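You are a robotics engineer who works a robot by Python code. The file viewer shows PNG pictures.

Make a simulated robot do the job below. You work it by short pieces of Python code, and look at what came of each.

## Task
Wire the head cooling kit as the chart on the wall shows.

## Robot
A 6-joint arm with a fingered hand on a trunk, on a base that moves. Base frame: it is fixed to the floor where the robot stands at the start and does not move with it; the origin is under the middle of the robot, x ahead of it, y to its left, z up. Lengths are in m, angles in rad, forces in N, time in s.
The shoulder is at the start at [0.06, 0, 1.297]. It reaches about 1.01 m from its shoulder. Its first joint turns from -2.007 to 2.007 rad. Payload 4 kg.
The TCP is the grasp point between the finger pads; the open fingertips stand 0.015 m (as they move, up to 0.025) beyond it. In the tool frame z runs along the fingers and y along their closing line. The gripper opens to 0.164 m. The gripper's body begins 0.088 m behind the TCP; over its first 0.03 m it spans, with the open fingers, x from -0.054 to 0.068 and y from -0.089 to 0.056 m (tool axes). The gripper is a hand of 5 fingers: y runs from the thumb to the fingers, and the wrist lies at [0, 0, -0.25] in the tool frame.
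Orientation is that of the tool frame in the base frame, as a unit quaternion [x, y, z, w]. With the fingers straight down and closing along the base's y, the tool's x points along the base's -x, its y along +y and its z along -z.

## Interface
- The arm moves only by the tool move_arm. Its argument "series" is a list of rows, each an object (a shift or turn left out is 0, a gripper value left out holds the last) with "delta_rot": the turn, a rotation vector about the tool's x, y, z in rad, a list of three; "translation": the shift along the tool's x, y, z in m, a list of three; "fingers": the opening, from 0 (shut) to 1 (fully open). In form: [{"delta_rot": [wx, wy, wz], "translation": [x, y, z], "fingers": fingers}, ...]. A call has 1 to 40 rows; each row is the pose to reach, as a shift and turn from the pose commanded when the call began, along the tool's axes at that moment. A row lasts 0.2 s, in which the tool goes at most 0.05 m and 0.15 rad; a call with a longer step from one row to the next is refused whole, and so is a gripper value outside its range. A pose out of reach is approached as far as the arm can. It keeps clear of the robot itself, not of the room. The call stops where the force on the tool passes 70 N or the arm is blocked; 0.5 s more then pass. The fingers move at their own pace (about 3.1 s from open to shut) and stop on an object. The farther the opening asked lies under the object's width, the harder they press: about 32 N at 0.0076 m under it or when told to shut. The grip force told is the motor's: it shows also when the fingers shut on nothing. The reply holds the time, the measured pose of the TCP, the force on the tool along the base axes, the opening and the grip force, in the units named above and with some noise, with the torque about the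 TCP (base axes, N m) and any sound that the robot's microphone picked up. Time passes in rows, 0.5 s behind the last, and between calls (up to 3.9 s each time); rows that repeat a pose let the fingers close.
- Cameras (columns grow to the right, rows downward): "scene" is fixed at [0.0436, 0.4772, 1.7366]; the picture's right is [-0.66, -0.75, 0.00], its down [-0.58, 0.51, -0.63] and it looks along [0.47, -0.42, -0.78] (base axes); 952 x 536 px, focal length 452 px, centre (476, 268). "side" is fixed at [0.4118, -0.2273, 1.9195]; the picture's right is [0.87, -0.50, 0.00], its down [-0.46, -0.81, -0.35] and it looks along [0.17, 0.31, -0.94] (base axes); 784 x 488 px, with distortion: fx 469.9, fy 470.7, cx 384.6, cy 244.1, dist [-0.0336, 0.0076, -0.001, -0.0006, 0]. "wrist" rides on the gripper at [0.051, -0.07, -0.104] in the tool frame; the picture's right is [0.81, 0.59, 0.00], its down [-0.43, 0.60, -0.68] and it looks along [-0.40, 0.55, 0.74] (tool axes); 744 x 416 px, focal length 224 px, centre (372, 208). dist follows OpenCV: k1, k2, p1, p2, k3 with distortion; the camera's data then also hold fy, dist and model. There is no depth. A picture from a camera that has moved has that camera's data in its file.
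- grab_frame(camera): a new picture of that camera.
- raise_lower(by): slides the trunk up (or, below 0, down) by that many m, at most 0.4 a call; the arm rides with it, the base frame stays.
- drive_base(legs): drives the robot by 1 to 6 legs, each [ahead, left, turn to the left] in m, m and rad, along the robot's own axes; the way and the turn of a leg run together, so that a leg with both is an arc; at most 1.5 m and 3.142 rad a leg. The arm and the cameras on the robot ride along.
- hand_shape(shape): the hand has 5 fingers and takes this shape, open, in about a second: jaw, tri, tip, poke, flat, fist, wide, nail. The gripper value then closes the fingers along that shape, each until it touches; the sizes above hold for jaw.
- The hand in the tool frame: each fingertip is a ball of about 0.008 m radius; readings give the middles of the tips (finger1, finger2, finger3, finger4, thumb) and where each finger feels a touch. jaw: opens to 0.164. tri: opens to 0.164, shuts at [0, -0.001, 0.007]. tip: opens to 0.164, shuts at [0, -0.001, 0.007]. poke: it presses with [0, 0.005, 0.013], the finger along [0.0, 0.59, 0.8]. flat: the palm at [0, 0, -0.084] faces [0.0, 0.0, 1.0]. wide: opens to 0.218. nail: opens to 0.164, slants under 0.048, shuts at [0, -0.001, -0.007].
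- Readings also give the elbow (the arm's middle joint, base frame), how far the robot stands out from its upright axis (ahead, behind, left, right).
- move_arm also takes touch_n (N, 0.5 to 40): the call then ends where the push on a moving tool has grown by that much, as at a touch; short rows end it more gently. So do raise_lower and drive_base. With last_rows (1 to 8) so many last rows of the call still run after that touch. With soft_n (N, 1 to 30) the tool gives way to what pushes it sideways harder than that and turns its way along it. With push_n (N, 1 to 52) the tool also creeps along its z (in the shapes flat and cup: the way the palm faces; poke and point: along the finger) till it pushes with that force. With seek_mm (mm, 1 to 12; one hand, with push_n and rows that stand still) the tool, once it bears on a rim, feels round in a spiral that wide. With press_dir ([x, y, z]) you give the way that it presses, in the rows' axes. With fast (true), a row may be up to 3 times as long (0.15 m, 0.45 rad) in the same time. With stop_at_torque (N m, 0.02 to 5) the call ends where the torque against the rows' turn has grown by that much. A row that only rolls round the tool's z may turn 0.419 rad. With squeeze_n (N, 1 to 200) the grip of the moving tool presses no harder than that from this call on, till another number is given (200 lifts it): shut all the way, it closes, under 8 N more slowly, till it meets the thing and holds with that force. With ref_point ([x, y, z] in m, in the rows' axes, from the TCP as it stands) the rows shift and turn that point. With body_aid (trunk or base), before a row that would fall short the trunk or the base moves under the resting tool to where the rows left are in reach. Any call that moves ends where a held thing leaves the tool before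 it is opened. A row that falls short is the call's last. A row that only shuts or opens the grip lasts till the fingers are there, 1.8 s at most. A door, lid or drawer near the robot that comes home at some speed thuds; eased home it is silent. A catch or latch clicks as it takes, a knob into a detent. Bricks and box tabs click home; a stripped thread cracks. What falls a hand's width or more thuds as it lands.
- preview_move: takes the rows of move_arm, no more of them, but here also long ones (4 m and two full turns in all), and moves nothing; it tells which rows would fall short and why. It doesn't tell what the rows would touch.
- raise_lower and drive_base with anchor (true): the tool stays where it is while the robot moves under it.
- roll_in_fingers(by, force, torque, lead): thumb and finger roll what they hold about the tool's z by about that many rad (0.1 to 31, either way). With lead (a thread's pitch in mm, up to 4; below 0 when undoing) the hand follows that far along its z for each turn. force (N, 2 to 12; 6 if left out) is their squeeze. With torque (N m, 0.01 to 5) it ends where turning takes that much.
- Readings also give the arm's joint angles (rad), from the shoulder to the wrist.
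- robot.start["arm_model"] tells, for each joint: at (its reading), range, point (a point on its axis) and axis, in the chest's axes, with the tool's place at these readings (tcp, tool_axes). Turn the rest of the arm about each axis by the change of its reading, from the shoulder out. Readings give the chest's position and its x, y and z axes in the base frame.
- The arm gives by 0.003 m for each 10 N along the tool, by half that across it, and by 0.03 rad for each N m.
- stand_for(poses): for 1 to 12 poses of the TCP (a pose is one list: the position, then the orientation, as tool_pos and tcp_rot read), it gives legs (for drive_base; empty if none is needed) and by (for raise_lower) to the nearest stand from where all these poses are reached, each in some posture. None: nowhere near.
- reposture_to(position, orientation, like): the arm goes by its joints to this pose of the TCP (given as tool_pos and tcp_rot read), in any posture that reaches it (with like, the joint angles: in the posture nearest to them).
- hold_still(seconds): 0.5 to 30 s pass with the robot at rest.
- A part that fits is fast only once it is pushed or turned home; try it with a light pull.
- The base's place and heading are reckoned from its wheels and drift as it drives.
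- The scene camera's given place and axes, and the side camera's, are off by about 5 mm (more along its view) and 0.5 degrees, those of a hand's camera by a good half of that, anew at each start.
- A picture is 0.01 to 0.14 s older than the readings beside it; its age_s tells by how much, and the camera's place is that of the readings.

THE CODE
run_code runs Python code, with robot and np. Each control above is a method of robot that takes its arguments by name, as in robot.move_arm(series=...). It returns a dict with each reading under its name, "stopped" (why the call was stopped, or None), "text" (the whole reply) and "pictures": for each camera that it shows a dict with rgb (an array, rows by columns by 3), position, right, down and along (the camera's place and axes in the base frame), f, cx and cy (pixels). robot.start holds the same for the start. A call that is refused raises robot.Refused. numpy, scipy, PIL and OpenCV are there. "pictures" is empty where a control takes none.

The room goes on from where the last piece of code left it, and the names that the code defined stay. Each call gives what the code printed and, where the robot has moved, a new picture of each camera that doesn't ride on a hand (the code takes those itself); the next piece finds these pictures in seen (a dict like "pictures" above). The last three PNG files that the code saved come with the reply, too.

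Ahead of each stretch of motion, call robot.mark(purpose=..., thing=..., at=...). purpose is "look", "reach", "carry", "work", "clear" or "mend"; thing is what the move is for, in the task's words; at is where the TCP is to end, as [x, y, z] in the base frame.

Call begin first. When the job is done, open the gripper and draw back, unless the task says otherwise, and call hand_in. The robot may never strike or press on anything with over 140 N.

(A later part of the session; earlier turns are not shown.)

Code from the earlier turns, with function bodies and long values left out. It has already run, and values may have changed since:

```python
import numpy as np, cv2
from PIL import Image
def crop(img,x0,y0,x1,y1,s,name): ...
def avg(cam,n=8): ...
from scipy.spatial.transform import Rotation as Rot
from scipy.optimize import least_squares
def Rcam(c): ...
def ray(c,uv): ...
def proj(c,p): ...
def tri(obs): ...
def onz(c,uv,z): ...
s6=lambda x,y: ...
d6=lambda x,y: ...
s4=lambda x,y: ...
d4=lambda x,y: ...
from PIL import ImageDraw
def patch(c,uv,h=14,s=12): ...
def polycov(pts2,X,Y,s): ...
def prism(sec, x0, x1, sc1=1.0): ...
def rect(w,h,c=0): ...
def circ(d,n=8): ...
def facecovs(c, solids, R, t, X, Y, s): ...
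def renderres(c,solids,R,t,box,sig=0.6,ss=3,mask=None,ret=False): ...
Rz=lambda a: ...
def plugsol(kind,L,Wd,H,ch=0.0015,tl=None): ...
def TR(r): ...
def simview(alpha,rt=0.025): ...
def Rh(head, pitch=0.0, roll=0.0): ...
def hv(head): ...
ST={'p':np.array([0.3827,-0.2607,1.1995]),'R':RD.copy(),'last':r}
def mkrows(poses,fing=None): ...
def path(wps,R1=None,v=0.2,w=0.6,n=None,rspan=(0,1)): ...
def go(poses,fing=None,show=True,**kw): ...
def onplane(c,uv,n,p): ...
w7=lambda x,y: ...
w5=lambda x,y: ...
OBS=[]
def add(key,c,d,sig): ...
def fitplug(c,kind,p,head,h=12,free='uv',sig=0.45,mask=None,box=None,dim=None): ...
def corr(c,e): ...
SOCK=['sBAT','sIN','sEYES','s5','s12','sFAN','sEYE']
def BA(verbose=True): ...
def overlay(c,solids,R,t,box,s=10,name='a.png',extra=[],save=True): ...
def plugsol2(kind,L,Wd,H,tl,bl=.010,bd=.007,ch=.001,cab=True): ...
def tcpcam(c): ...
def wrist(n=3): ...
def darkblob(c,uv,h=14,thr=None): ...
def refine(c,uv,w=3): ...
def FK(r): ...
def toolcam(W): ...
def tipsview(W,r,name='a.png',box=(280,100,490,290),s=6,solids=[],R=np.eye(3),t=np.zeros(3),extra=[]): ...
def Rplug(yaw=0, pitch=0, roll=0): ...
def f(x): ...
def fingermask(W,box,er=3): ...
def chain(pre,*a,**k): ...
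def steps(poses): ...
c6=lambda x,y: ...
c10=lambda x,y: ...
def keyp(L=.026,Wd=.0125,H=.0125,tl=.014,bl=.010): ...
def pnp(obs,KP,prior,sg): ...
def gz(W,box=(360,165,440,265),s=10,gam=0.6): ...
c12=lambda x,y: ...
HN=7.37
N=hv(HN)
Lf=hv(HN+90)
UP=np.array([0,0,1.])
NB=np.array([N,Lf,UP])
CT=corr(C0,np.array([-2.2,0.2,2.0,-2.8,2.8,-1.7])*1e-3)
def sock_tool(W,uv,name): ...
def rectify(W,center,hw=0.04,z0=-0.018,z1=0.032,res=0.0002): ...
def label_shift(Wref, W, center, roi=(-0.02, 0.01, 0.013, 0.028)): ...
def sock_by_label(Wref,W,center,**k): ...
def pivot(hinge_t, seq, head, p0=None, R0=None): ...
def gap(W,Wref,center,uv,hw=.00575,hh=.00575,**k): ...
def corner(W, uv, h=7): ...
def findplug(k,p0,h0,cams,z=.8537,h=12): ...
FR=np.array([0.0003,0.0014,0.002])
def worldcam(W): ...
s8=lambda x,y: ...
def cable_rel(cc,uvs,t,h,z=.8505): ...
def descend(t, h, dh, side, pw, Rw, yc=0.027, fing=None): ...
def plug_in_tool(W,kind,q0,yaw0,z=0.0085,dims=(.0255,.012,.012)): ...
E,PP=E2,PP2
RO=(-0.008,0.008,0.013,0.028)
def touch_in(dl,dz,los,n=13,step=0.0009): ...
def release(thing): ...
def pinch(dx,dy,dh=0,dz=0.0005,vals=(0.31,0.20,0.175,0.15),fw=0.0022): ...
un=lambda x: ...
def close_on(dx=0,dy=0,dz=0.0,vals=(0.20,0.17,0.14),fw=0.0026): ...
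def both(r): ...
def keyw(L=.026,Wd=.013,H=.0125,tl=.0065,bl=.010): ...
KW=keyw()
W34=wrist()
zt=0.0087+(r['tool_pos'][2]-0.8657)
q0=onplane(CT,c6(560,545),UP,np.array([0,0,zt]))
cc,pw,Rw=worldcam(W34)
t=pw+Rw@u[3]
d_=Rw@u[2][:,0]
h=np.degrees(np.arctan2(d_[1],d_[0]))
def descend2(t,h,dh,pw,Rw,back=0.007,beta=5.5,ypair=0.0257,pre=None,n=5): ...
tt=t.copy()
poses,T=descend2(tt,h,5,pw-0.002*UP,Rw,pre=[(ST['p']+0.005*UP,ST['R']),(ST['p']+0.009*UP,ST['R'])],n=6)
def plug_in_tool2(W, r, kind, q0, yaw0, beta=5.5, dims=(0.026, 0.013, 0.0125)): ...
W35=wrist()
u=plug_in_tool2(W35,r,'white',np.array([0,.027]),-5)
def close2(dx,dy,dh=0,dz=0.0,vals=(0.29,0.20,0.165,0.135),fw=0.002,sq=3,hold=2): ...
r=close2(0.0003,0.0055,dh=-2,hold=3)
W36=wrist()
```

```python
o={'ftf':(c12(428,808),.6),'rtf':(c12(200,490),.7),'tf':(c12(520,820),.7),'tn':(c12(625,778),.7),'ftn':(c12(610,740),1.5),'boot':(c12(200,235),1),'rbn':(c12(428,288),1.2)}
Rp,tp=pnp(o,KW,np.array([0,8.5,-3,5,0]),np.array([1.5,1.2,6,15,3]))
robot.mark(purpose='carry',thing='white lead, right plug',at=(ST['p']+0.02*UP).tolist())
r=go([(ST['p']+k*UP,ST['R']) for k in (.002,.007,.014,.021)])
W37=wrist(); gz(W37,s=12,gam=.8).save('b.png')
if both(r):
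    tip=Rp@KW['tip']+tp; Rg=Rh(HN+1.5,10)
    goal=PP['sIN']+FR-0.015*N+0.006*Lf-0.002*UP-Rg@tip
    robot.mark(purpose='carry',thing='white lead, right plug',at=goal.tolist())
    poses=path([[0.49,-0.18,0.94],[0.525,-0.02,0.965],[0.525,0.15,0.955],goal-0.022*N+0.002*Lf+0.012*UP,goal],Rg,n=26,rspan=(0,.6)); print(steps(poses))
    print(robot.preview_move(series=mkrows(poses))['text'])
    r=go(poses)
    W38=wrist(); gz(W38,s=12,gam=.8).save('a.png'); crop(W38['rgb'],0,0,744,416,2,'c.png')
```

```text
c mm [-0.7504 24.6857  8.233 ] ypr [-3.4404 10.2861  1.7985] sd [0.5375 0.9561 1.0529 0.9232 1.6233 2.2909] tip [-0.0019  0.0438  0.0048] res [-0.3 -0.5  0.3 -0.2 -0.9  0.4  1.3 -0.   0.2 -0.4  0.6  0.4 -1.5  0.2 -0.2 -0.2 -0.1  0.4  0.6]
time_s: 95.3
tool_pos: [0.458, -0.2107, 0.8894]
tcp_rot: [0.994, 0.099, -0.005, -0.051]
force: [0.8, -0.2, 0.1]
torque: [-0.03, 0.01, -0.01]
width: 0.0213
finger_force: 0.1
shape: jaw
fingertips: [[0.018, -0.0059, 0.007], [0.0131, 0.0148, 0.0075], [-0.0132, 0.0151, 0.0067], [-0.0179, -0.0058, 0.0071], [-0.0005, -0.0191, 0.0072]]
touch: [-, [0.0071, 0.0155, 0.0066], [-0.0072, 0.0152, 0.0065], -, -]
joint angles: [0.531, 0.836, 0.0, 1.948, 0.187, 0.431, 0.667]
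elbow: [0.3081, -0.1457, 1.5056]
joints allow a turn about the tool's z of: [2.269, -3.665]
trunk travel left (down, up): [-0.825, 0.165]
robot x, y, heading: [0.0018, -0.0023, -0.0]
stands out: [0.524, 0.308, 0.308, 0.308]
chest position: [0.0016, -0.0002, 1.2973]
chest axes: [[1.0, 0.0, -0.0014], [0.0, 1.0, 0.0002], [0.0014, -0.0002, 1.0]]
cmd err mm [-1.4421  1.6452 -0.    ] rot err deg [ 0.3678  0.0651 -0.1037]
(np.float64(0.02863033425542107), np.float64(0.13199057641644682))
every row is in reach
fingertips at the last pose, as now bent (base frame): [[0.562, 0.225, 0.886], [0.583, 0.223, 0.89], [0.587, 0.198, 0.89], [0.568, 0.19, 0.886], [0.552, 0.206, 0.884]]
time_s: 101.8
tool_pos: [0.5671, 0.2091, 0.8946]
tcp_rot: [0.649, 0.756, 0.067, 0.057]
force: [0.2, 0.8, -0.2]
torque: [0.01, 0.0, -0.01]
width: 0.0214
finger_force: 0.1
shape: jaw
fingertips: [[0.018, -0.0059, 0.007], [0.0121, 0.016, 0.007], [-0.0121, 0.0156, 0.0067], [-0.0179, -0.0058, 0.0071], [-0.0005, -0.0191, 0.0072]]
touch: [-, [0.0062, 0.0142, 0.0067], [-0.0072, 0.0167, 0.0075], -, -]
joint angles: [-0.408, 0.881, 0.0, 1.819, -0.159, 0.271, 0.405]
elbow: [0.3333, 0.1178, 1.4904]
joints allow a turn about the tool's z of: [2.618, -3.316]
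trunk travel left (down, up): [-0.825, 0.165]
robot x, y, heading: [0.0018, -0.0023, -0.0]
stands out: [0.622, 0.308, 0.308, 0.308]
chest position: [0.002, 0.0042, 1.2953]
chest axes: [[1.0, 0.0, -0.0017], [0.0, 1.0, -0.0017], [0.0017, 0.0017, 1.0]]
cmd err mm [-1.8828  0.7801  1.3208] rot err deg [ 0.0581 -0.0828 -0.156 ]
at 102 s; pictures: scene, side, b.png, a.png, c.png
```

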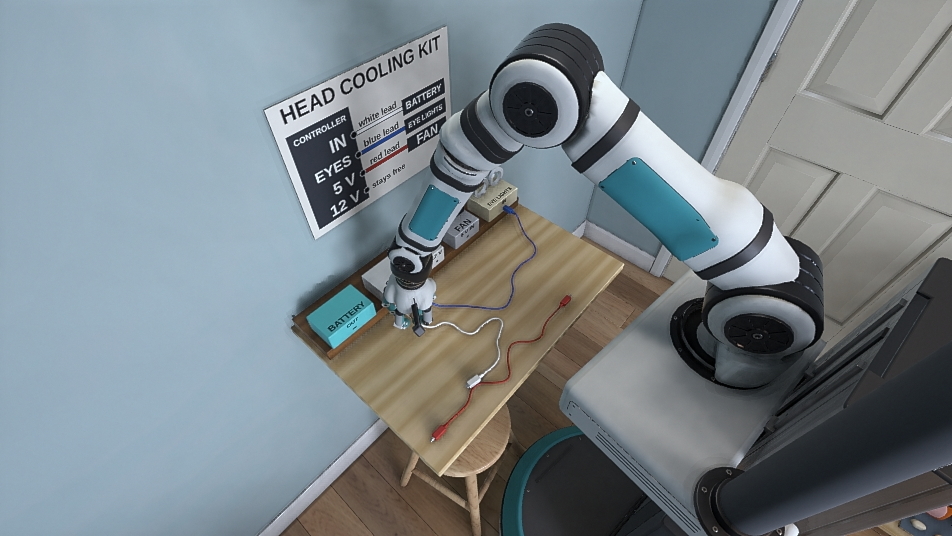

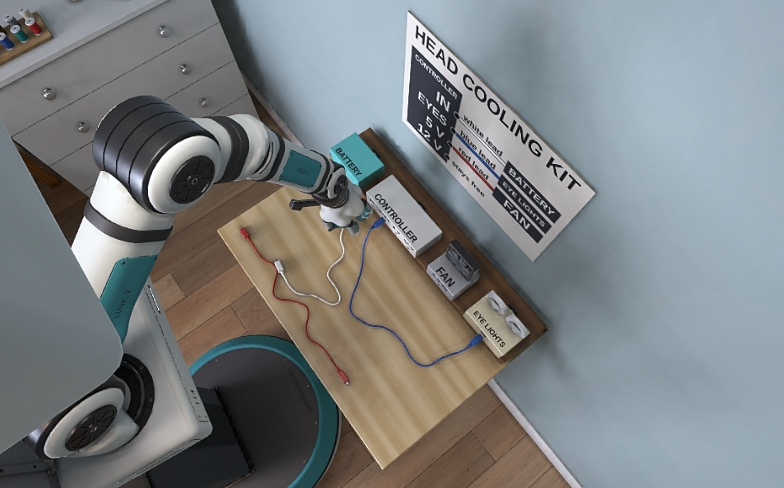

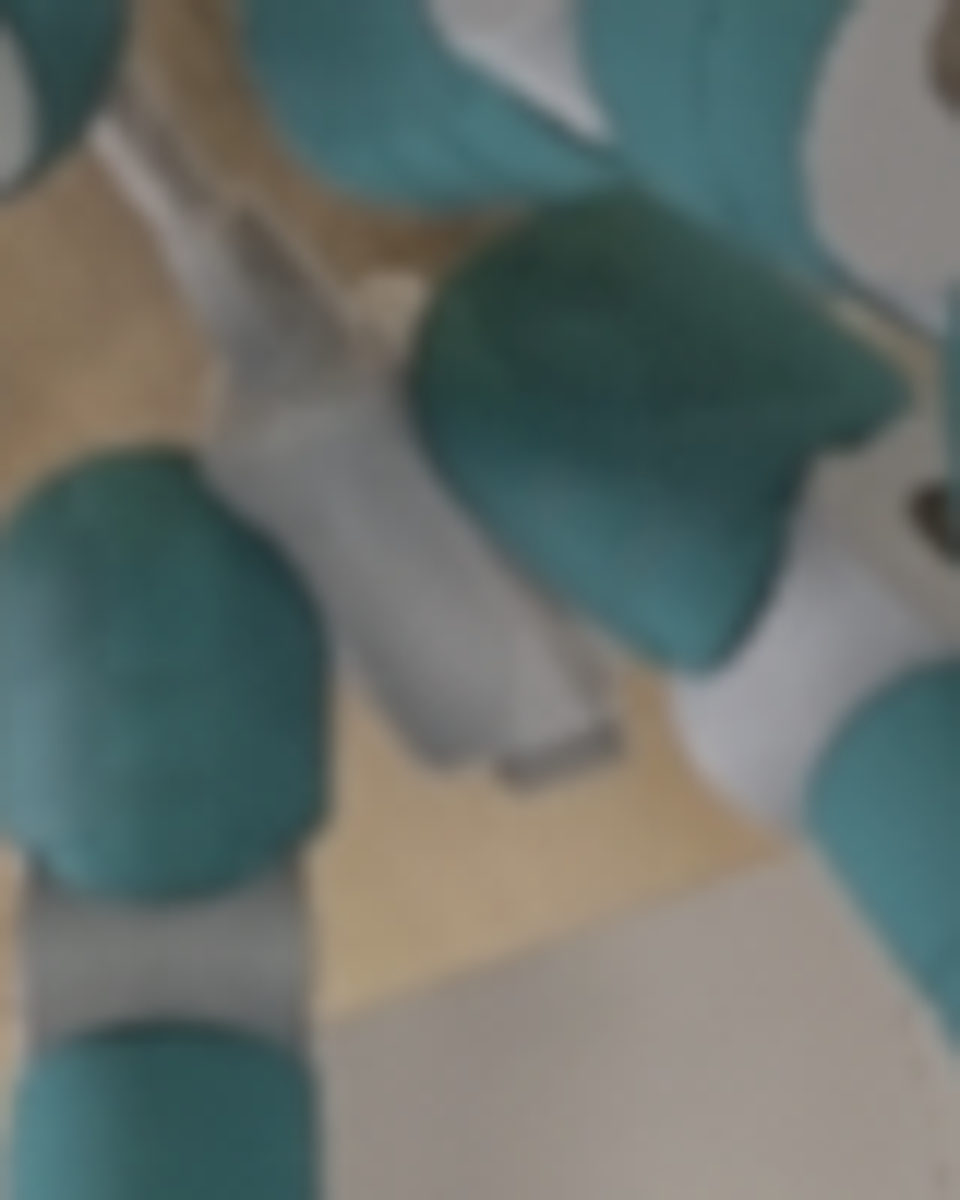

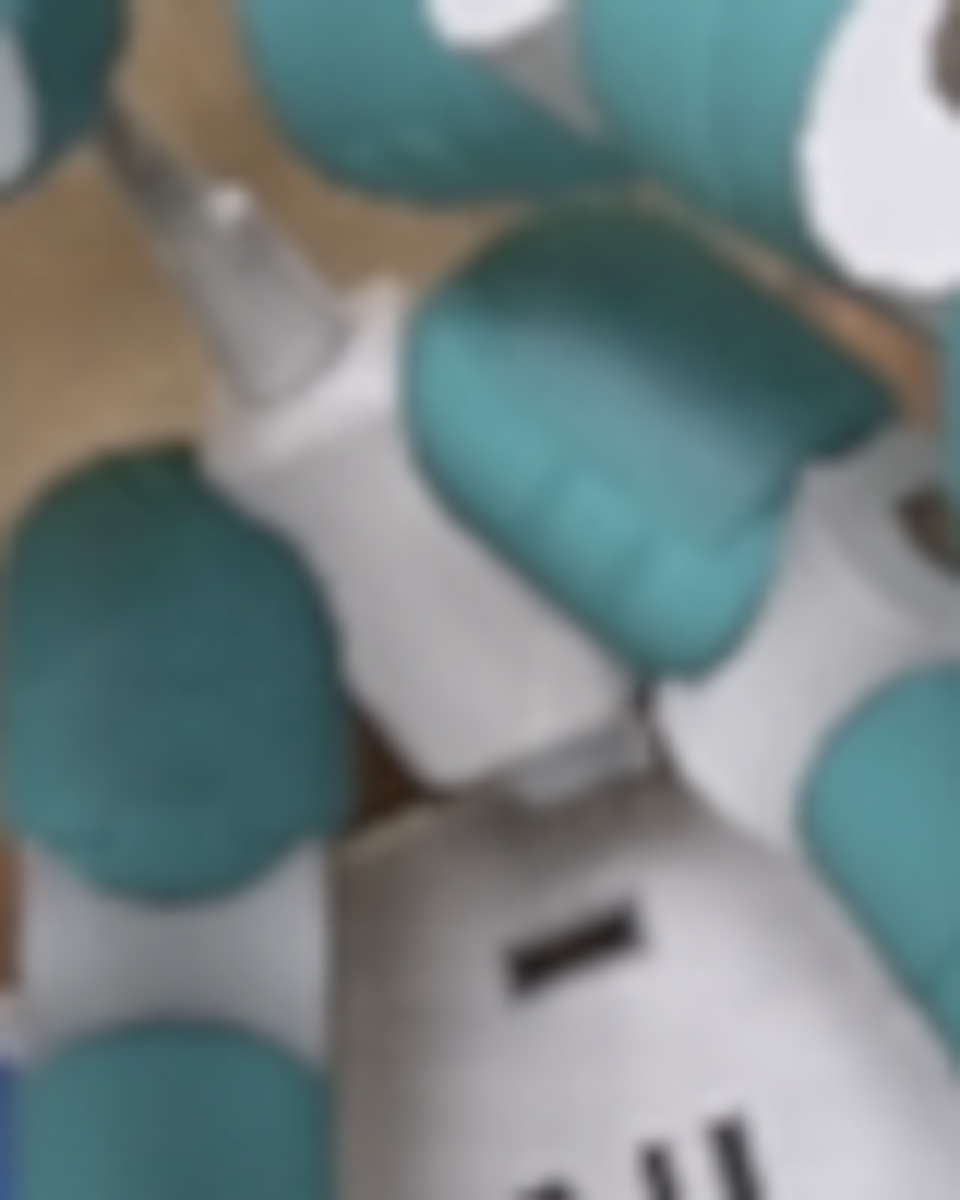

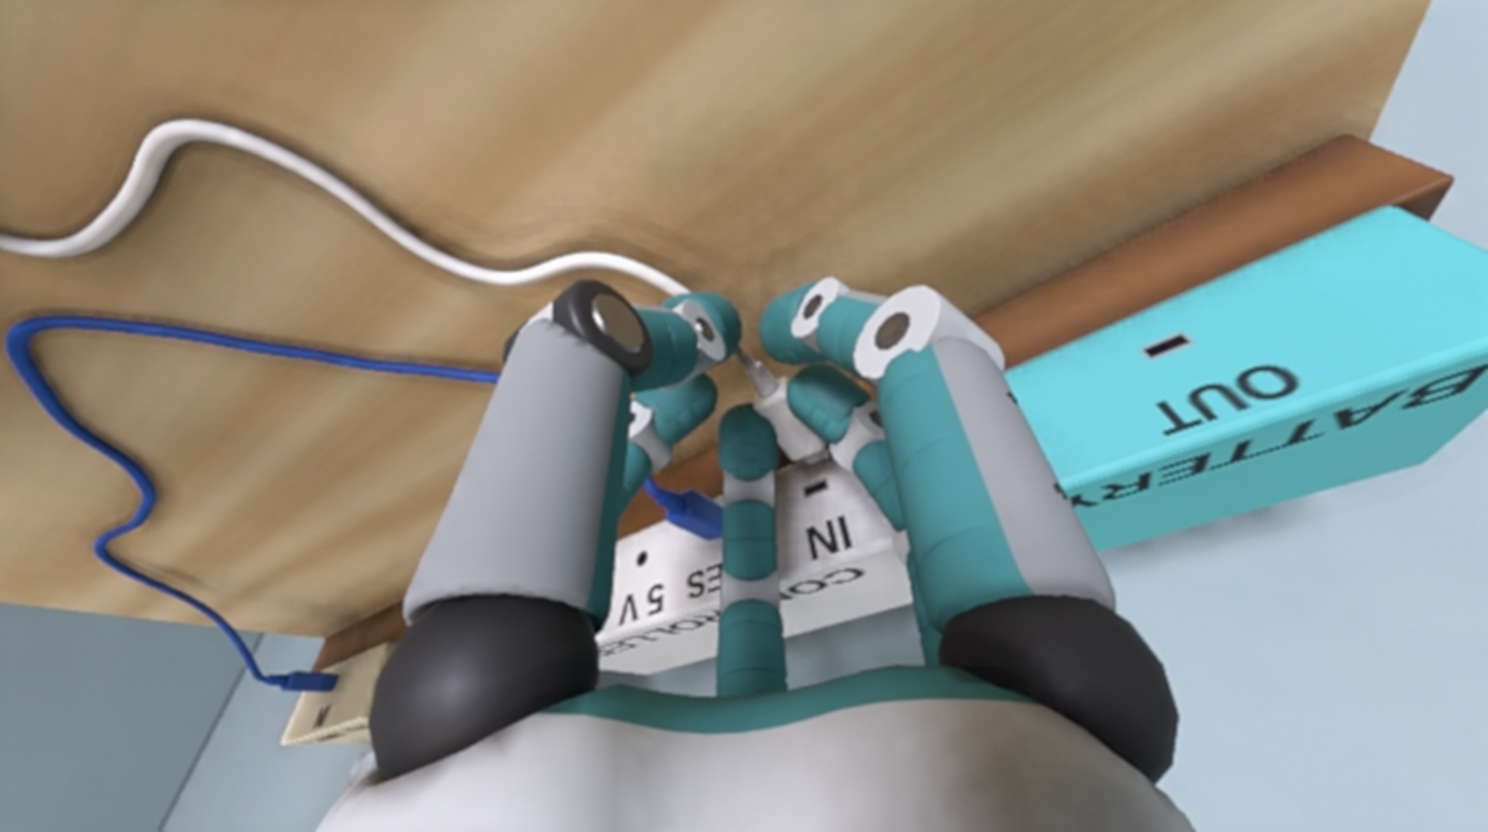

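```python
o={'ftf':(c12(437,797),.6),'rtf':(c12(200,470),.7),'tf':(c12(535,810),.7),'tn':(c12(645,765),.7),'ftn':(c12(632,710),1.5),'boot':(c12(205,225),1),'rbn':(c12(392,275),1.2)}
Rp,tp=pnp(o,KW,np.array([0,9,-1,5,0]),np.array([1.5,1.2,6,15,3])); tip=Rp@KW['tip']+tp
add('W',W38,{'sIN':c12(575,948),'sBAT':darkblob(W38,(583,173),16),'s5':darkblob(W38,(321,279),6)},.4); print([o_[3] for o_ in OBS[-2:]])
E2,g2,PP2=BA(False); print(E2['W']*1e3,g2,{k:PP2[k]-PP[k] for k in SOCK}); E,PP=E2,PP2
st,sw38=sock_tool(W38,c12(575,948),'sIN'); R_=TR(r)[1]
print('socket',st,NB@(R_@(st-tip)))
cc=corr(W38,E['W'])
for k in [(503,955),(635,893),(650,942),(515,1000)]: print((NB@(onplane(cc,c12(*k),N,sw38)-sw38))*1e3)
print('plug axes in world',NB@R_@Rp)
WH=plugsol2('white',.026,.013,.0125,.0065,.010,.007,cab=False)
overlay(toolcam(W38),WH,Rp,tp,(360,165,440,265),12)
# finger joints in this state
for nm,a_,uvs in (('f1',-18,[(893,330),(813,306)]),('th',270,[(618,322),(705,330)])):
    e=np.array([np.cos(np.radians(a_)),np.sin(np.radians(a_)),0]); n=np.array([-e[1],e[0],0]); n*=np.sign(n@CT['position'])
    for uv in uvs:
        q=onplane(CT,np.array(uv)/2,n,n*.0095); print(nm,'r',round(q@e,4),'z',round(q[2],4))
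```

```text
c mm [-0.2851 24.4107  8.9454] ypr [-1.1011 12.6059 -0.0099] sd [0.5232 0.9372 1.0375 0.988  1.7584 2.3354] tip [-0.0007  0.0434  0.0047] res [ 0.2 -0.6  0.2  0.3 -0.8  0.6  0.6 -0.3 -0.5  0.1 -0.5 -0.1  0.6  0.  -0.1 -0.  -0.   0.5 -0. ]
[array([583.1784, 173.0202]), array([321.0333, 279.3779])]
[-1.8904  0.1012  1.8886 -3.0548  2.5842 -1.1291] [-0.6833 -3.1537 16.5748 19.0606 14.2922] {'sBAT': array([ 0.0003,  0.0003, -0.0006]), 'sIN': array([ 0.0003,  0.0002, -0.0006]), 'sEYES': array([ 0.0003,  0.0001, -0.0006]), 's5': array([ 0.0003,  0.0003, -0.0006]), 's12': array([ 0.0003,  0.0001, -0.0006]), 'sFAN': array([ 0.0003,  0.0001, -0.0006]), 'sEYE': array([ 0.0003, -0.    , -0.0006])}
socket [-0.0106  0.0599  0.0069] [ 0.0168 -0.0096  0.0007]
[ 0.     -5.0424 -1.5444]
[-0.      4.8948 -2.085 ]
[0.     5.0602 1.6427]
[-0.     -4.8816  1.8939]
plug axes in world [[ 0.9226 -0.0045 -0.3858]
 [ 0.0026  1.     -0.0054]
 [ 0.3858  0.004   0.9226]]
f1 r 0.0505 z -0.0406
f1 r 0.0364 z -0.0122
th r 0.051 z -0.0389
th r 0.0311 z -0.0154
at 102 s; pictures: a.png
```

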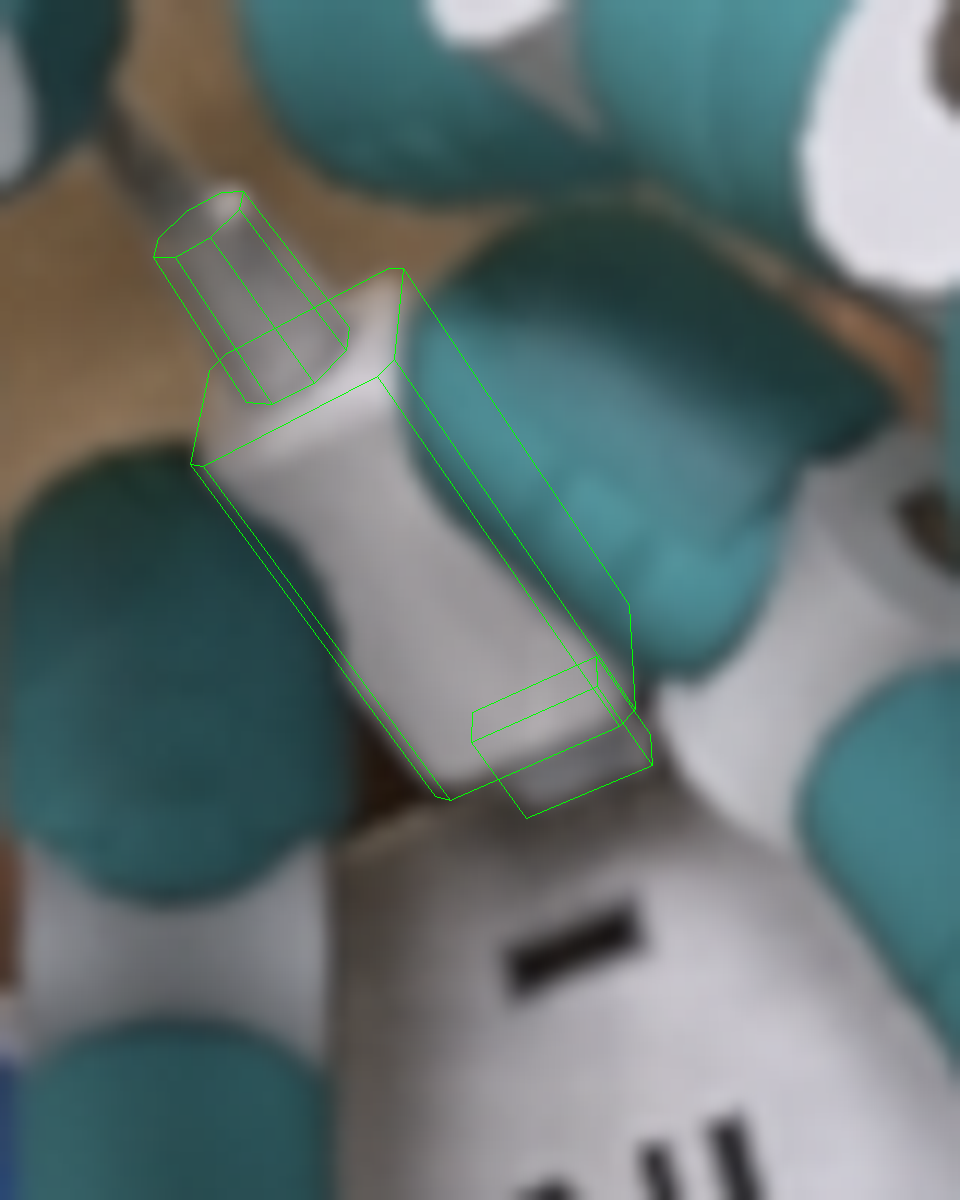

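```python
def pre_contact(r,st,tip,dlean=0,dh=0,back=0.0052,dz=0.0008):
    R_=TR(r)[1]; Q=Rz(np.radians(dh))@Rot.from_rotvec(-np.radians(dlean)*Lf).as_matrix()
    los=tip-CT['position']; los/=np.linalg.norm(los)
    goal=ST['p']+R_@st-Q@R_@(tip+back*los)+dz*UP
    return goal,Q@ST['R'],los
goal,Rg,los=pre_contact(r,st,tip,dlean=-2)
robot.mark(purpose='carry',thing='white lead, right plug',at=goal.tolist())
r=go(path([goal],Rg,n=4))
W39=wrist(); gz(W39,s=12,gam=.8).save('a.png')
Image.fromarray(np.vstack([rectify(W,sw38) for W in (W38,W39)])).resize((800,1000)).save('b.png')
s_,d_,m_=sock_by_label(W38,W39,sw38,roi=RO); print(s_,d_,m_,(proj(CT,s_)-[360,165])*12,(proj(CT,tip)-[360,165])*12)
```

```text
time_s: 103.2
tool_pos: [0.5834, 0.2032, 0.9002]
tcp_rot: [0.65, 0.756, 0.054, 0.045]
force: [0.5, 0.5, 0.1]
torque: [0.0, 0.01, 0.0]
width: 0.0221
finger_force: 0.0
shape: jaw
fingertips: [[0.018, -0.0059, 0.007], [0.0119, 0.0147, 0.0069], [-0.0125, 0.0156, 0.0075], [-0.0179, -0.0058, 0.0071], [-0.0005, -0.0191, 0.0072]]
touch: [-, [0.0071, 0.0147, 0.0065], [-0.0071, 0.0159, 0.0069], -, -]
joint angles: [-0.379, 0.892, 0.0, 1.759, -0.079, 0.351, 0.298]
elbow: [0.3423, 0.1117, 1.4874]
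joints allow a turn about the tool's z of: [2.618, -3.316]
trunk travel left (down, up): [-0.825, 0.165]
robot x, y, heading: [0.0018, -0.0023, -0.0]
stands out: [0.638, 0.308, 0.308, 0.308]
chest position: [0.002, 0.0042, 1.2953]
chest axes: [[1.0, 0.0, -0.0017], [0.0, 1.0, -0.0017], [0.0017, 0.0017, 1.0]]
cmd err mm [0.8462 1.312  0.9913] rot err deg [ 0.0805 -0.0524 -0.2376]
[-0.0006  0.0447  0.0083] [ 0.     -0.0006  0.0022] 0.98548007 [591.4645 743.557 ] [588.3281 776.8876]
at 103 s; pictures: scene, side, a.png, b.png
```

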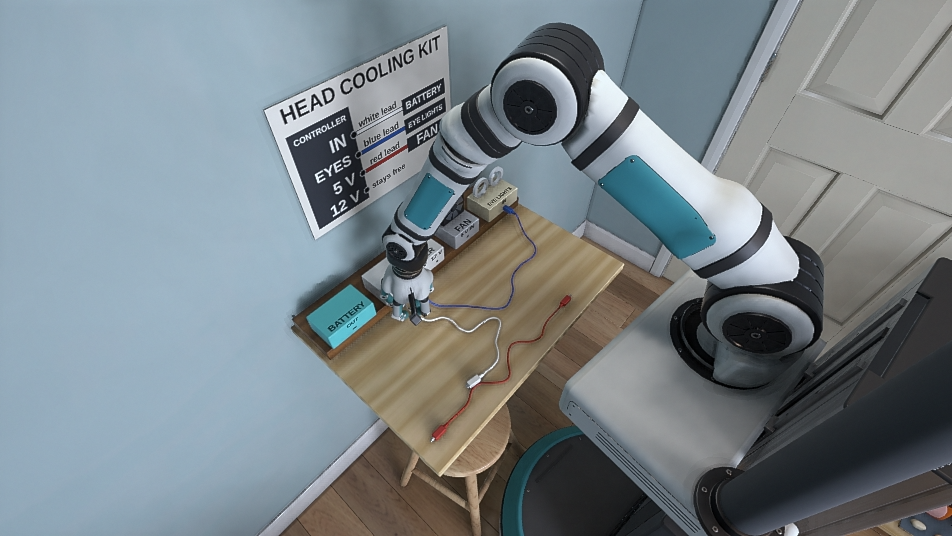

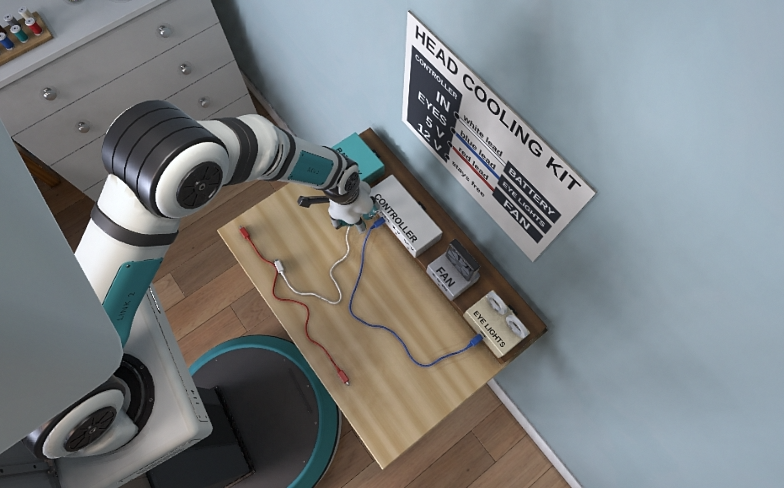

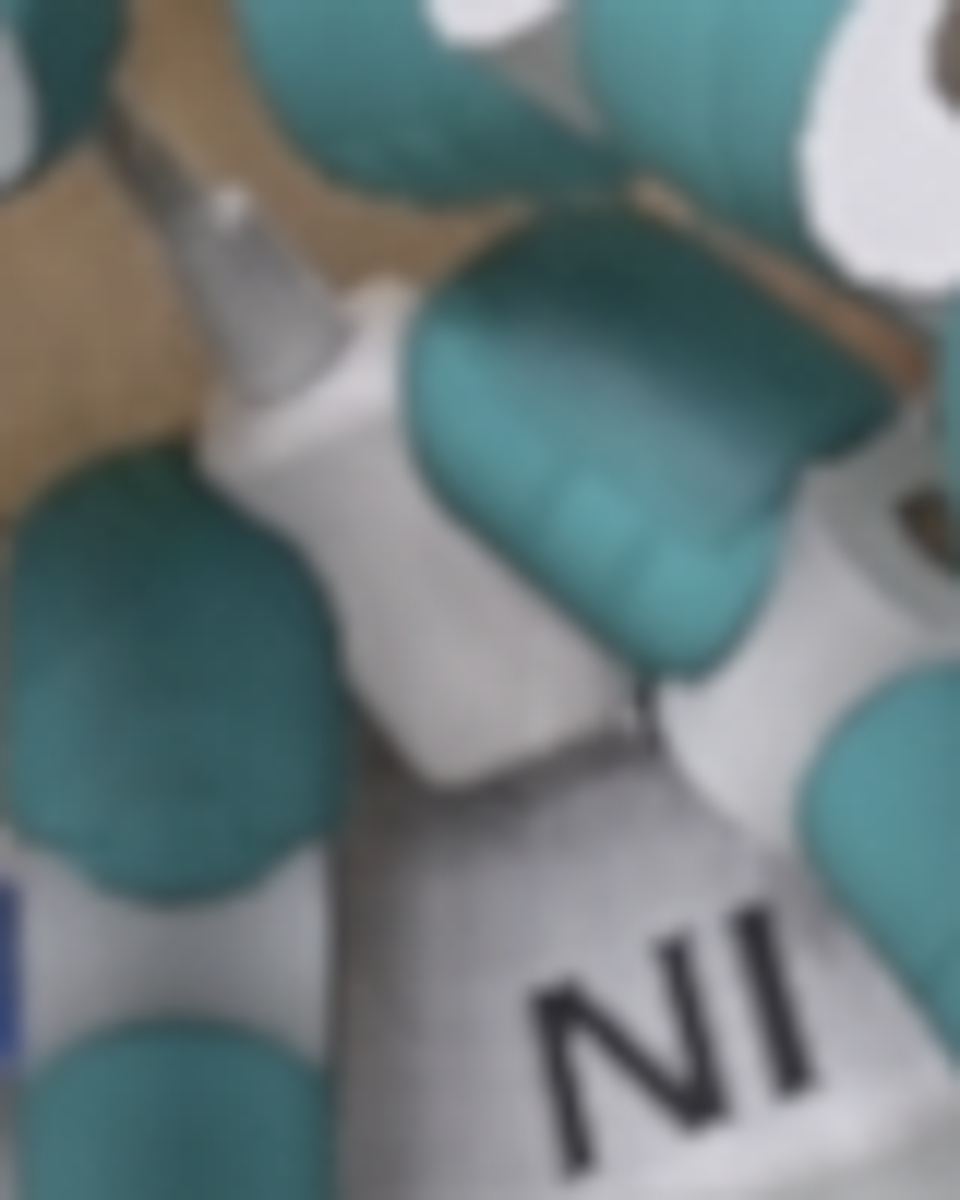

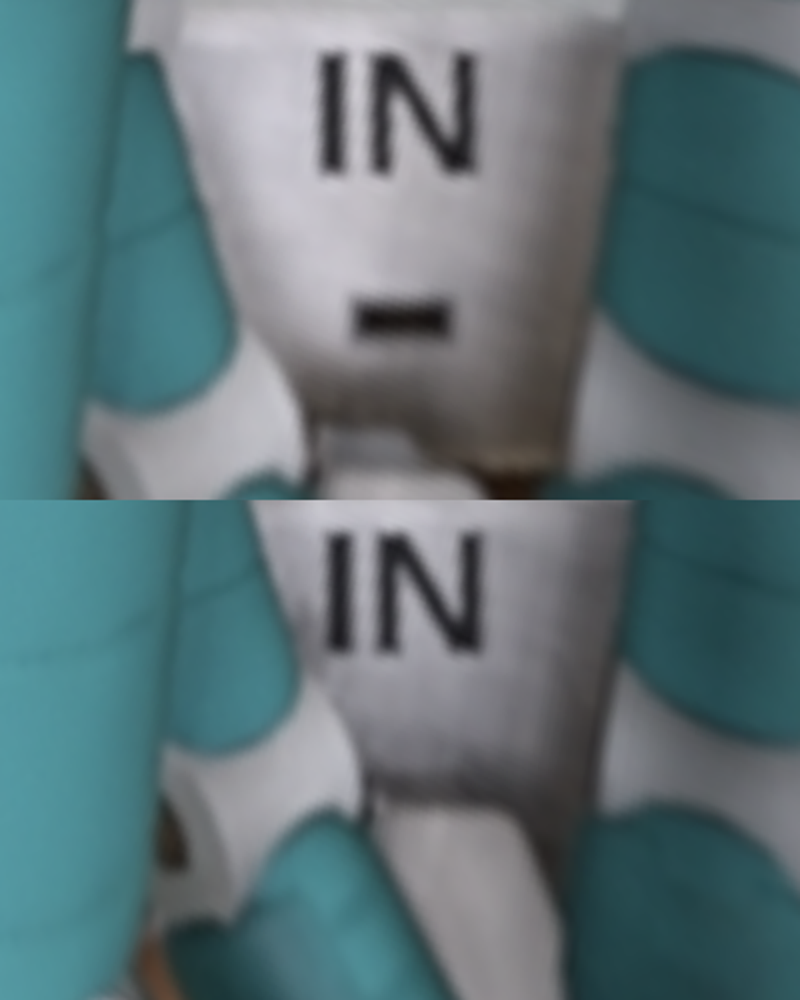

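```python
W=wrist()
gz(W,s=12,gam=.8).save('w.png')
Image.fromarray(W['rgb'].astype(np.uint8)).resize((1488,832),Image.BICUBIC).save('wf.png')
```

```text
at 103 s; pictures: w.png, wf.png
```

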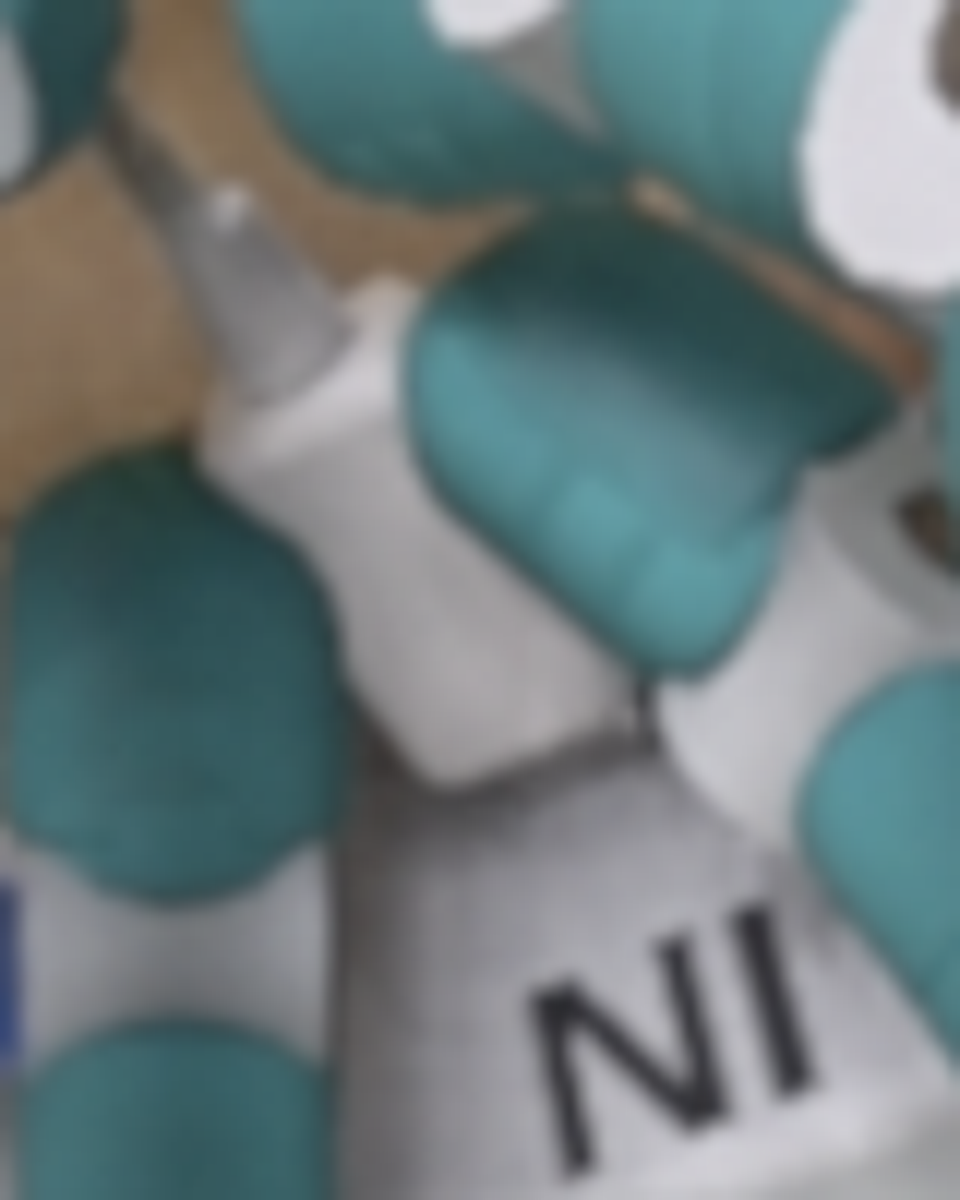

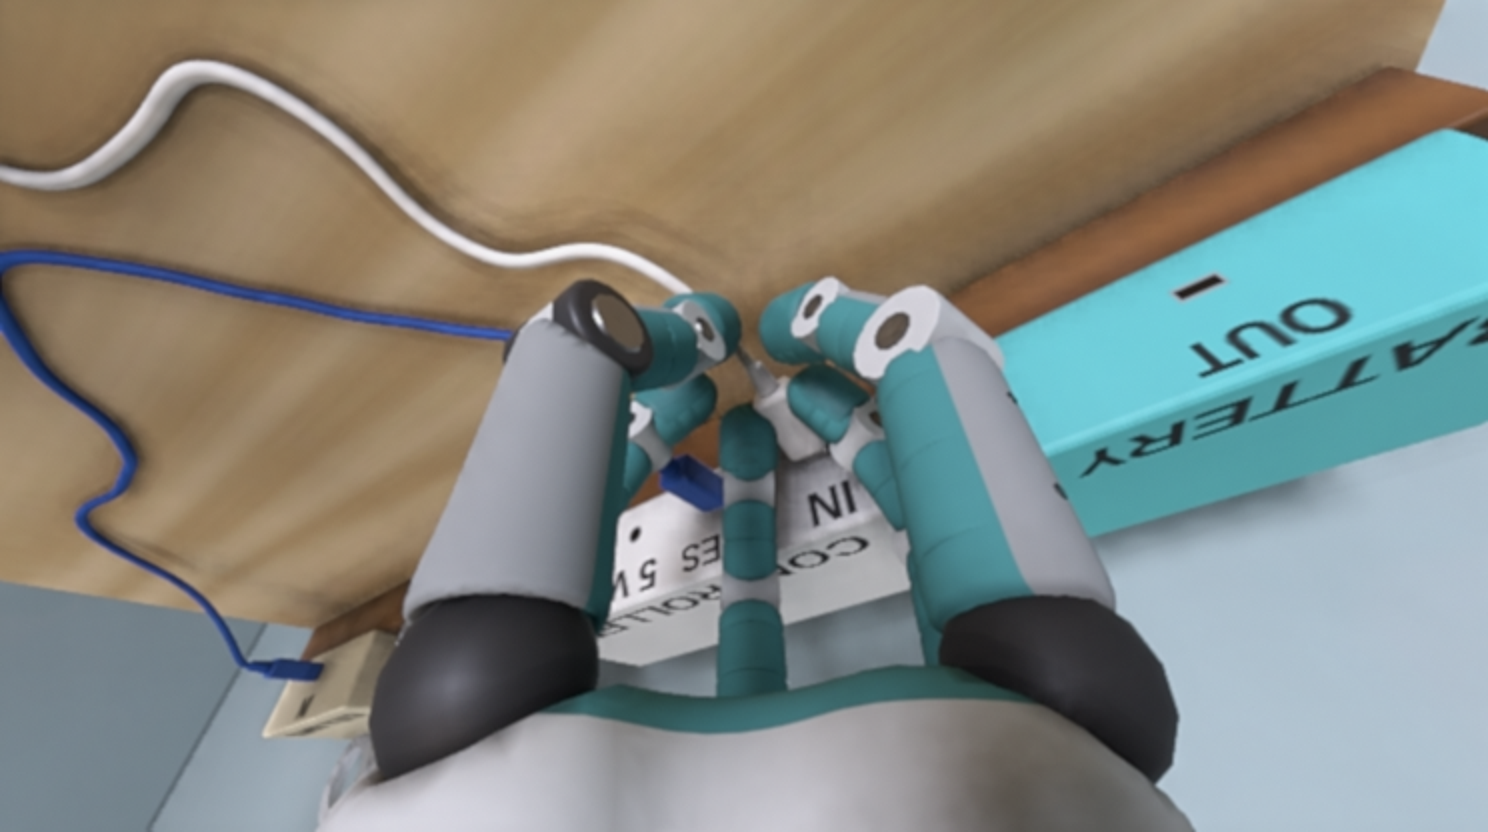

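```python
robot.mark(purpose='carry',thing='white plug into controller IN',at=(ST['p']+0.003*N-0.005*UP).tolist())
pA=ST['p'].copy()
r=touch_in(0.0004,-0.0023,los,n=10)
print('moved',NB@(TR(r)[0]-pA)*1e3)
W=wrist(); st,d,s=sock_by_label(W38,W,sw38,roi=RO); print(st,d,s,(proj(CT,st)-[360,165])*12)
gz(W,s=12,gam=.8).save('w.png')
```

```text
time_s: 104.7
tool_pos: [0.5831, 0.2017, 0.8973]
tcp_rot: [0.65, 0.757, 0.054, 0.045]
force: [-1.4, 0.5, -0.2]
torque: [0.0, -0.03, 0.03]
width: 0.0211
finger_force: 0.1
shape: jaw
fingertips: [[0.018, -0.0059, 0.007], [0.0119, 0.0147, 0.0069], [-0.0125, 0.0156, 0.0075], [-0.0179, -0.0058, 0.0071], [-0.0005, -0.0191, 0.0072]]
touch: [-, [0.006, 0.0143, 0.0077], [-0.007, 0.0158, 0.0075], -, -]
joint angles: [-0.377, 0.902, 0.0, 1.752, -0.08, 0.346, 0.298]
elbow: [0.3381, 0.1094, 1.485]
joints allow a turn about the tool's z of: [2.618, -3.316]
trunk travel left (down, up): [-0.825, 0.165]
robot x, y, heading: [0.0018, -0.0023, -0.0]
stands out: [0.639, 0.308, 0.308, 0.308]
chest position: [0.002, 0.0042, 1.2953]
chest axes: [[1.0, 0.0, -0.0017], [0.0, 1.0, -0.0017], [0.0017, 0.0017, 1.0]]
stopped in row 4: the force on the tool changed by as much as was asked; the commanded pose now lies on the row's line, as far along as the tool got
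cmd err mm [-6.7333  0.9921  5.3686] rot err deg [ 0.0743 -0.0472 -0.1631]
moved [ 0.5176 -0.2565 -1.9087]
[-0.0009  0.0459  0.0058] [ 0.     -0.0008  0.0016] 0.9843119 [602.9682 786.489 ]
at 105 s; pictures: scene, side, w.png
```

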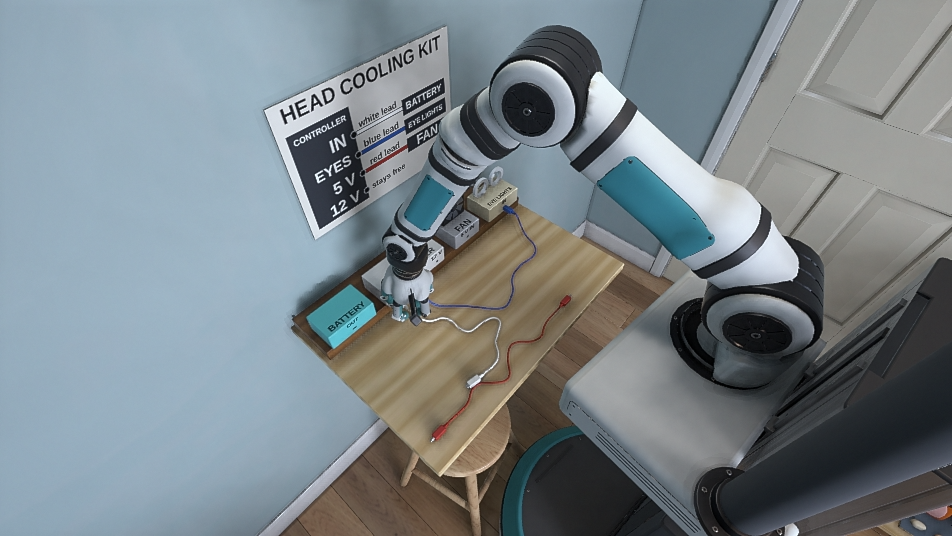

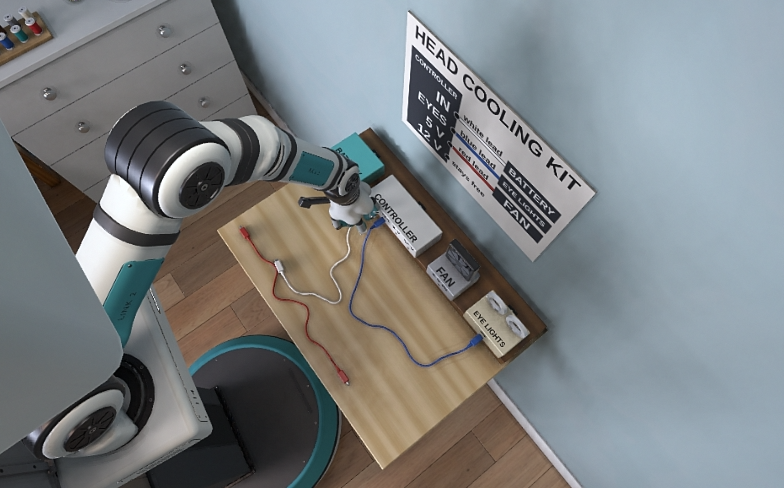

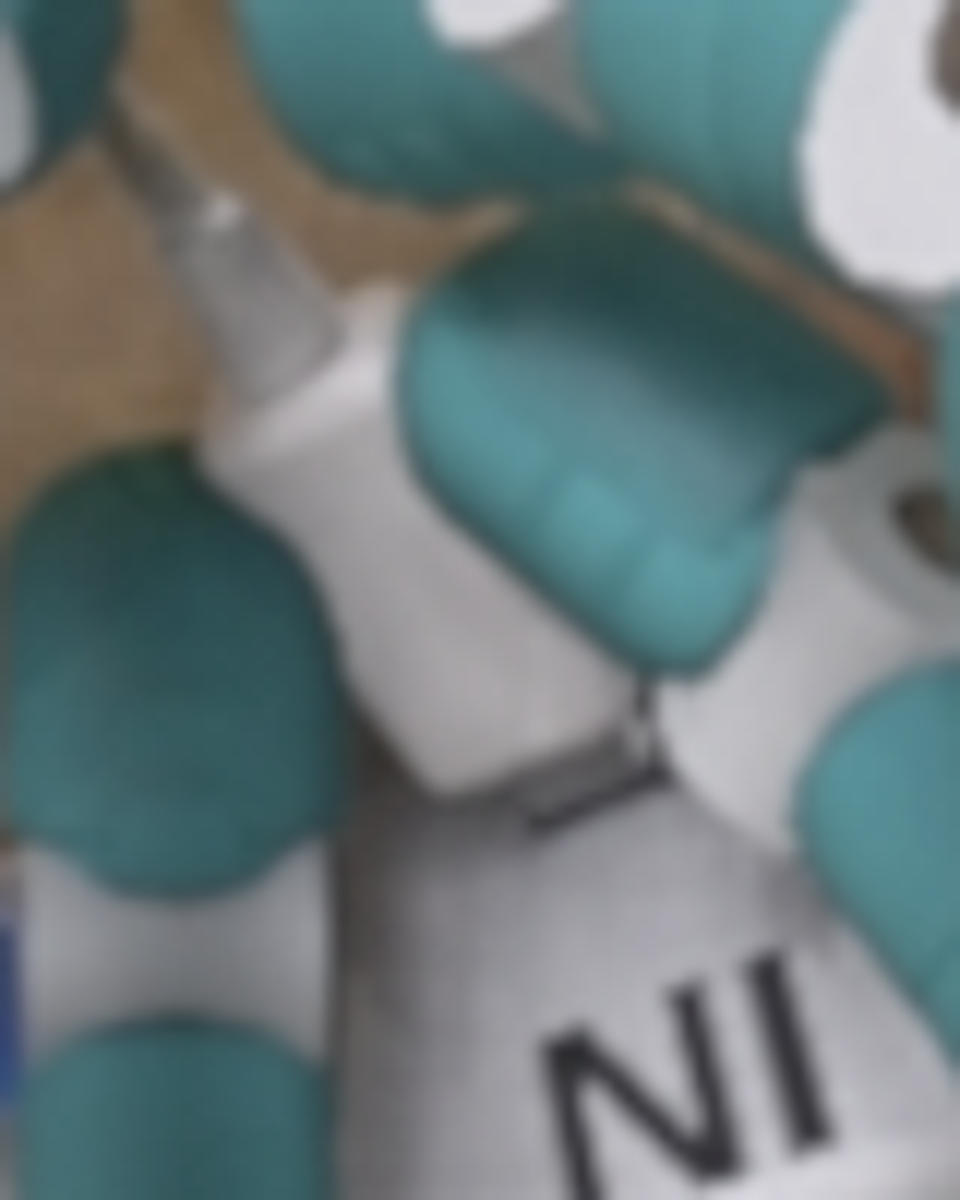

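```python
W=wrist(8); W46=W
g=W['rgb'].astype(float).mean(2); box=(390,212,426,244)
im=Image.fromarray(np.clip((g-40)*255/140,0,255).astype(np.uint8)).crop(box).resize((36*26,32*26),Image.BICUBIC).convert('RGB')
dr=ImageDraw.Draw(im); cc=corr(W,E['W']); st,d,s=sock_by_label(W38,W,sw38,roi=RO); c0=sw38+NB.T@d
pts=[(proj(cc,c0+a*Lf+b*UP)-box[:2])*26 for a,b in[(-.0047,-.0018),(.0047,-.0018),(.0047,.0018),(-.0047,.0018),(-.0047,-.0018)]]
dr.line([tuple(p) for p in pts],fill='red'); im.save('a.png')
A=rectify(W38,sw38,hw=.015,z0=-.01,z1=.03,res=.00005);B=rectify(W,c0,hw=.015,z0=-.01,z1=.03,res=.00005)
I=Image.fromarray(np.hstack([A,B])); dr=ImageDraw.Draw(I)
for x in(300,900): dr.line([x-10,600,x+10,600],fill='red');dr.line([x,590,x,610],fill='red')
I.save('b.png'); print(d,s)
```

```text
[ 0.     -0.0008  0.0016] 0.9842043
at 105 s; pictures: a.png, b.png
```

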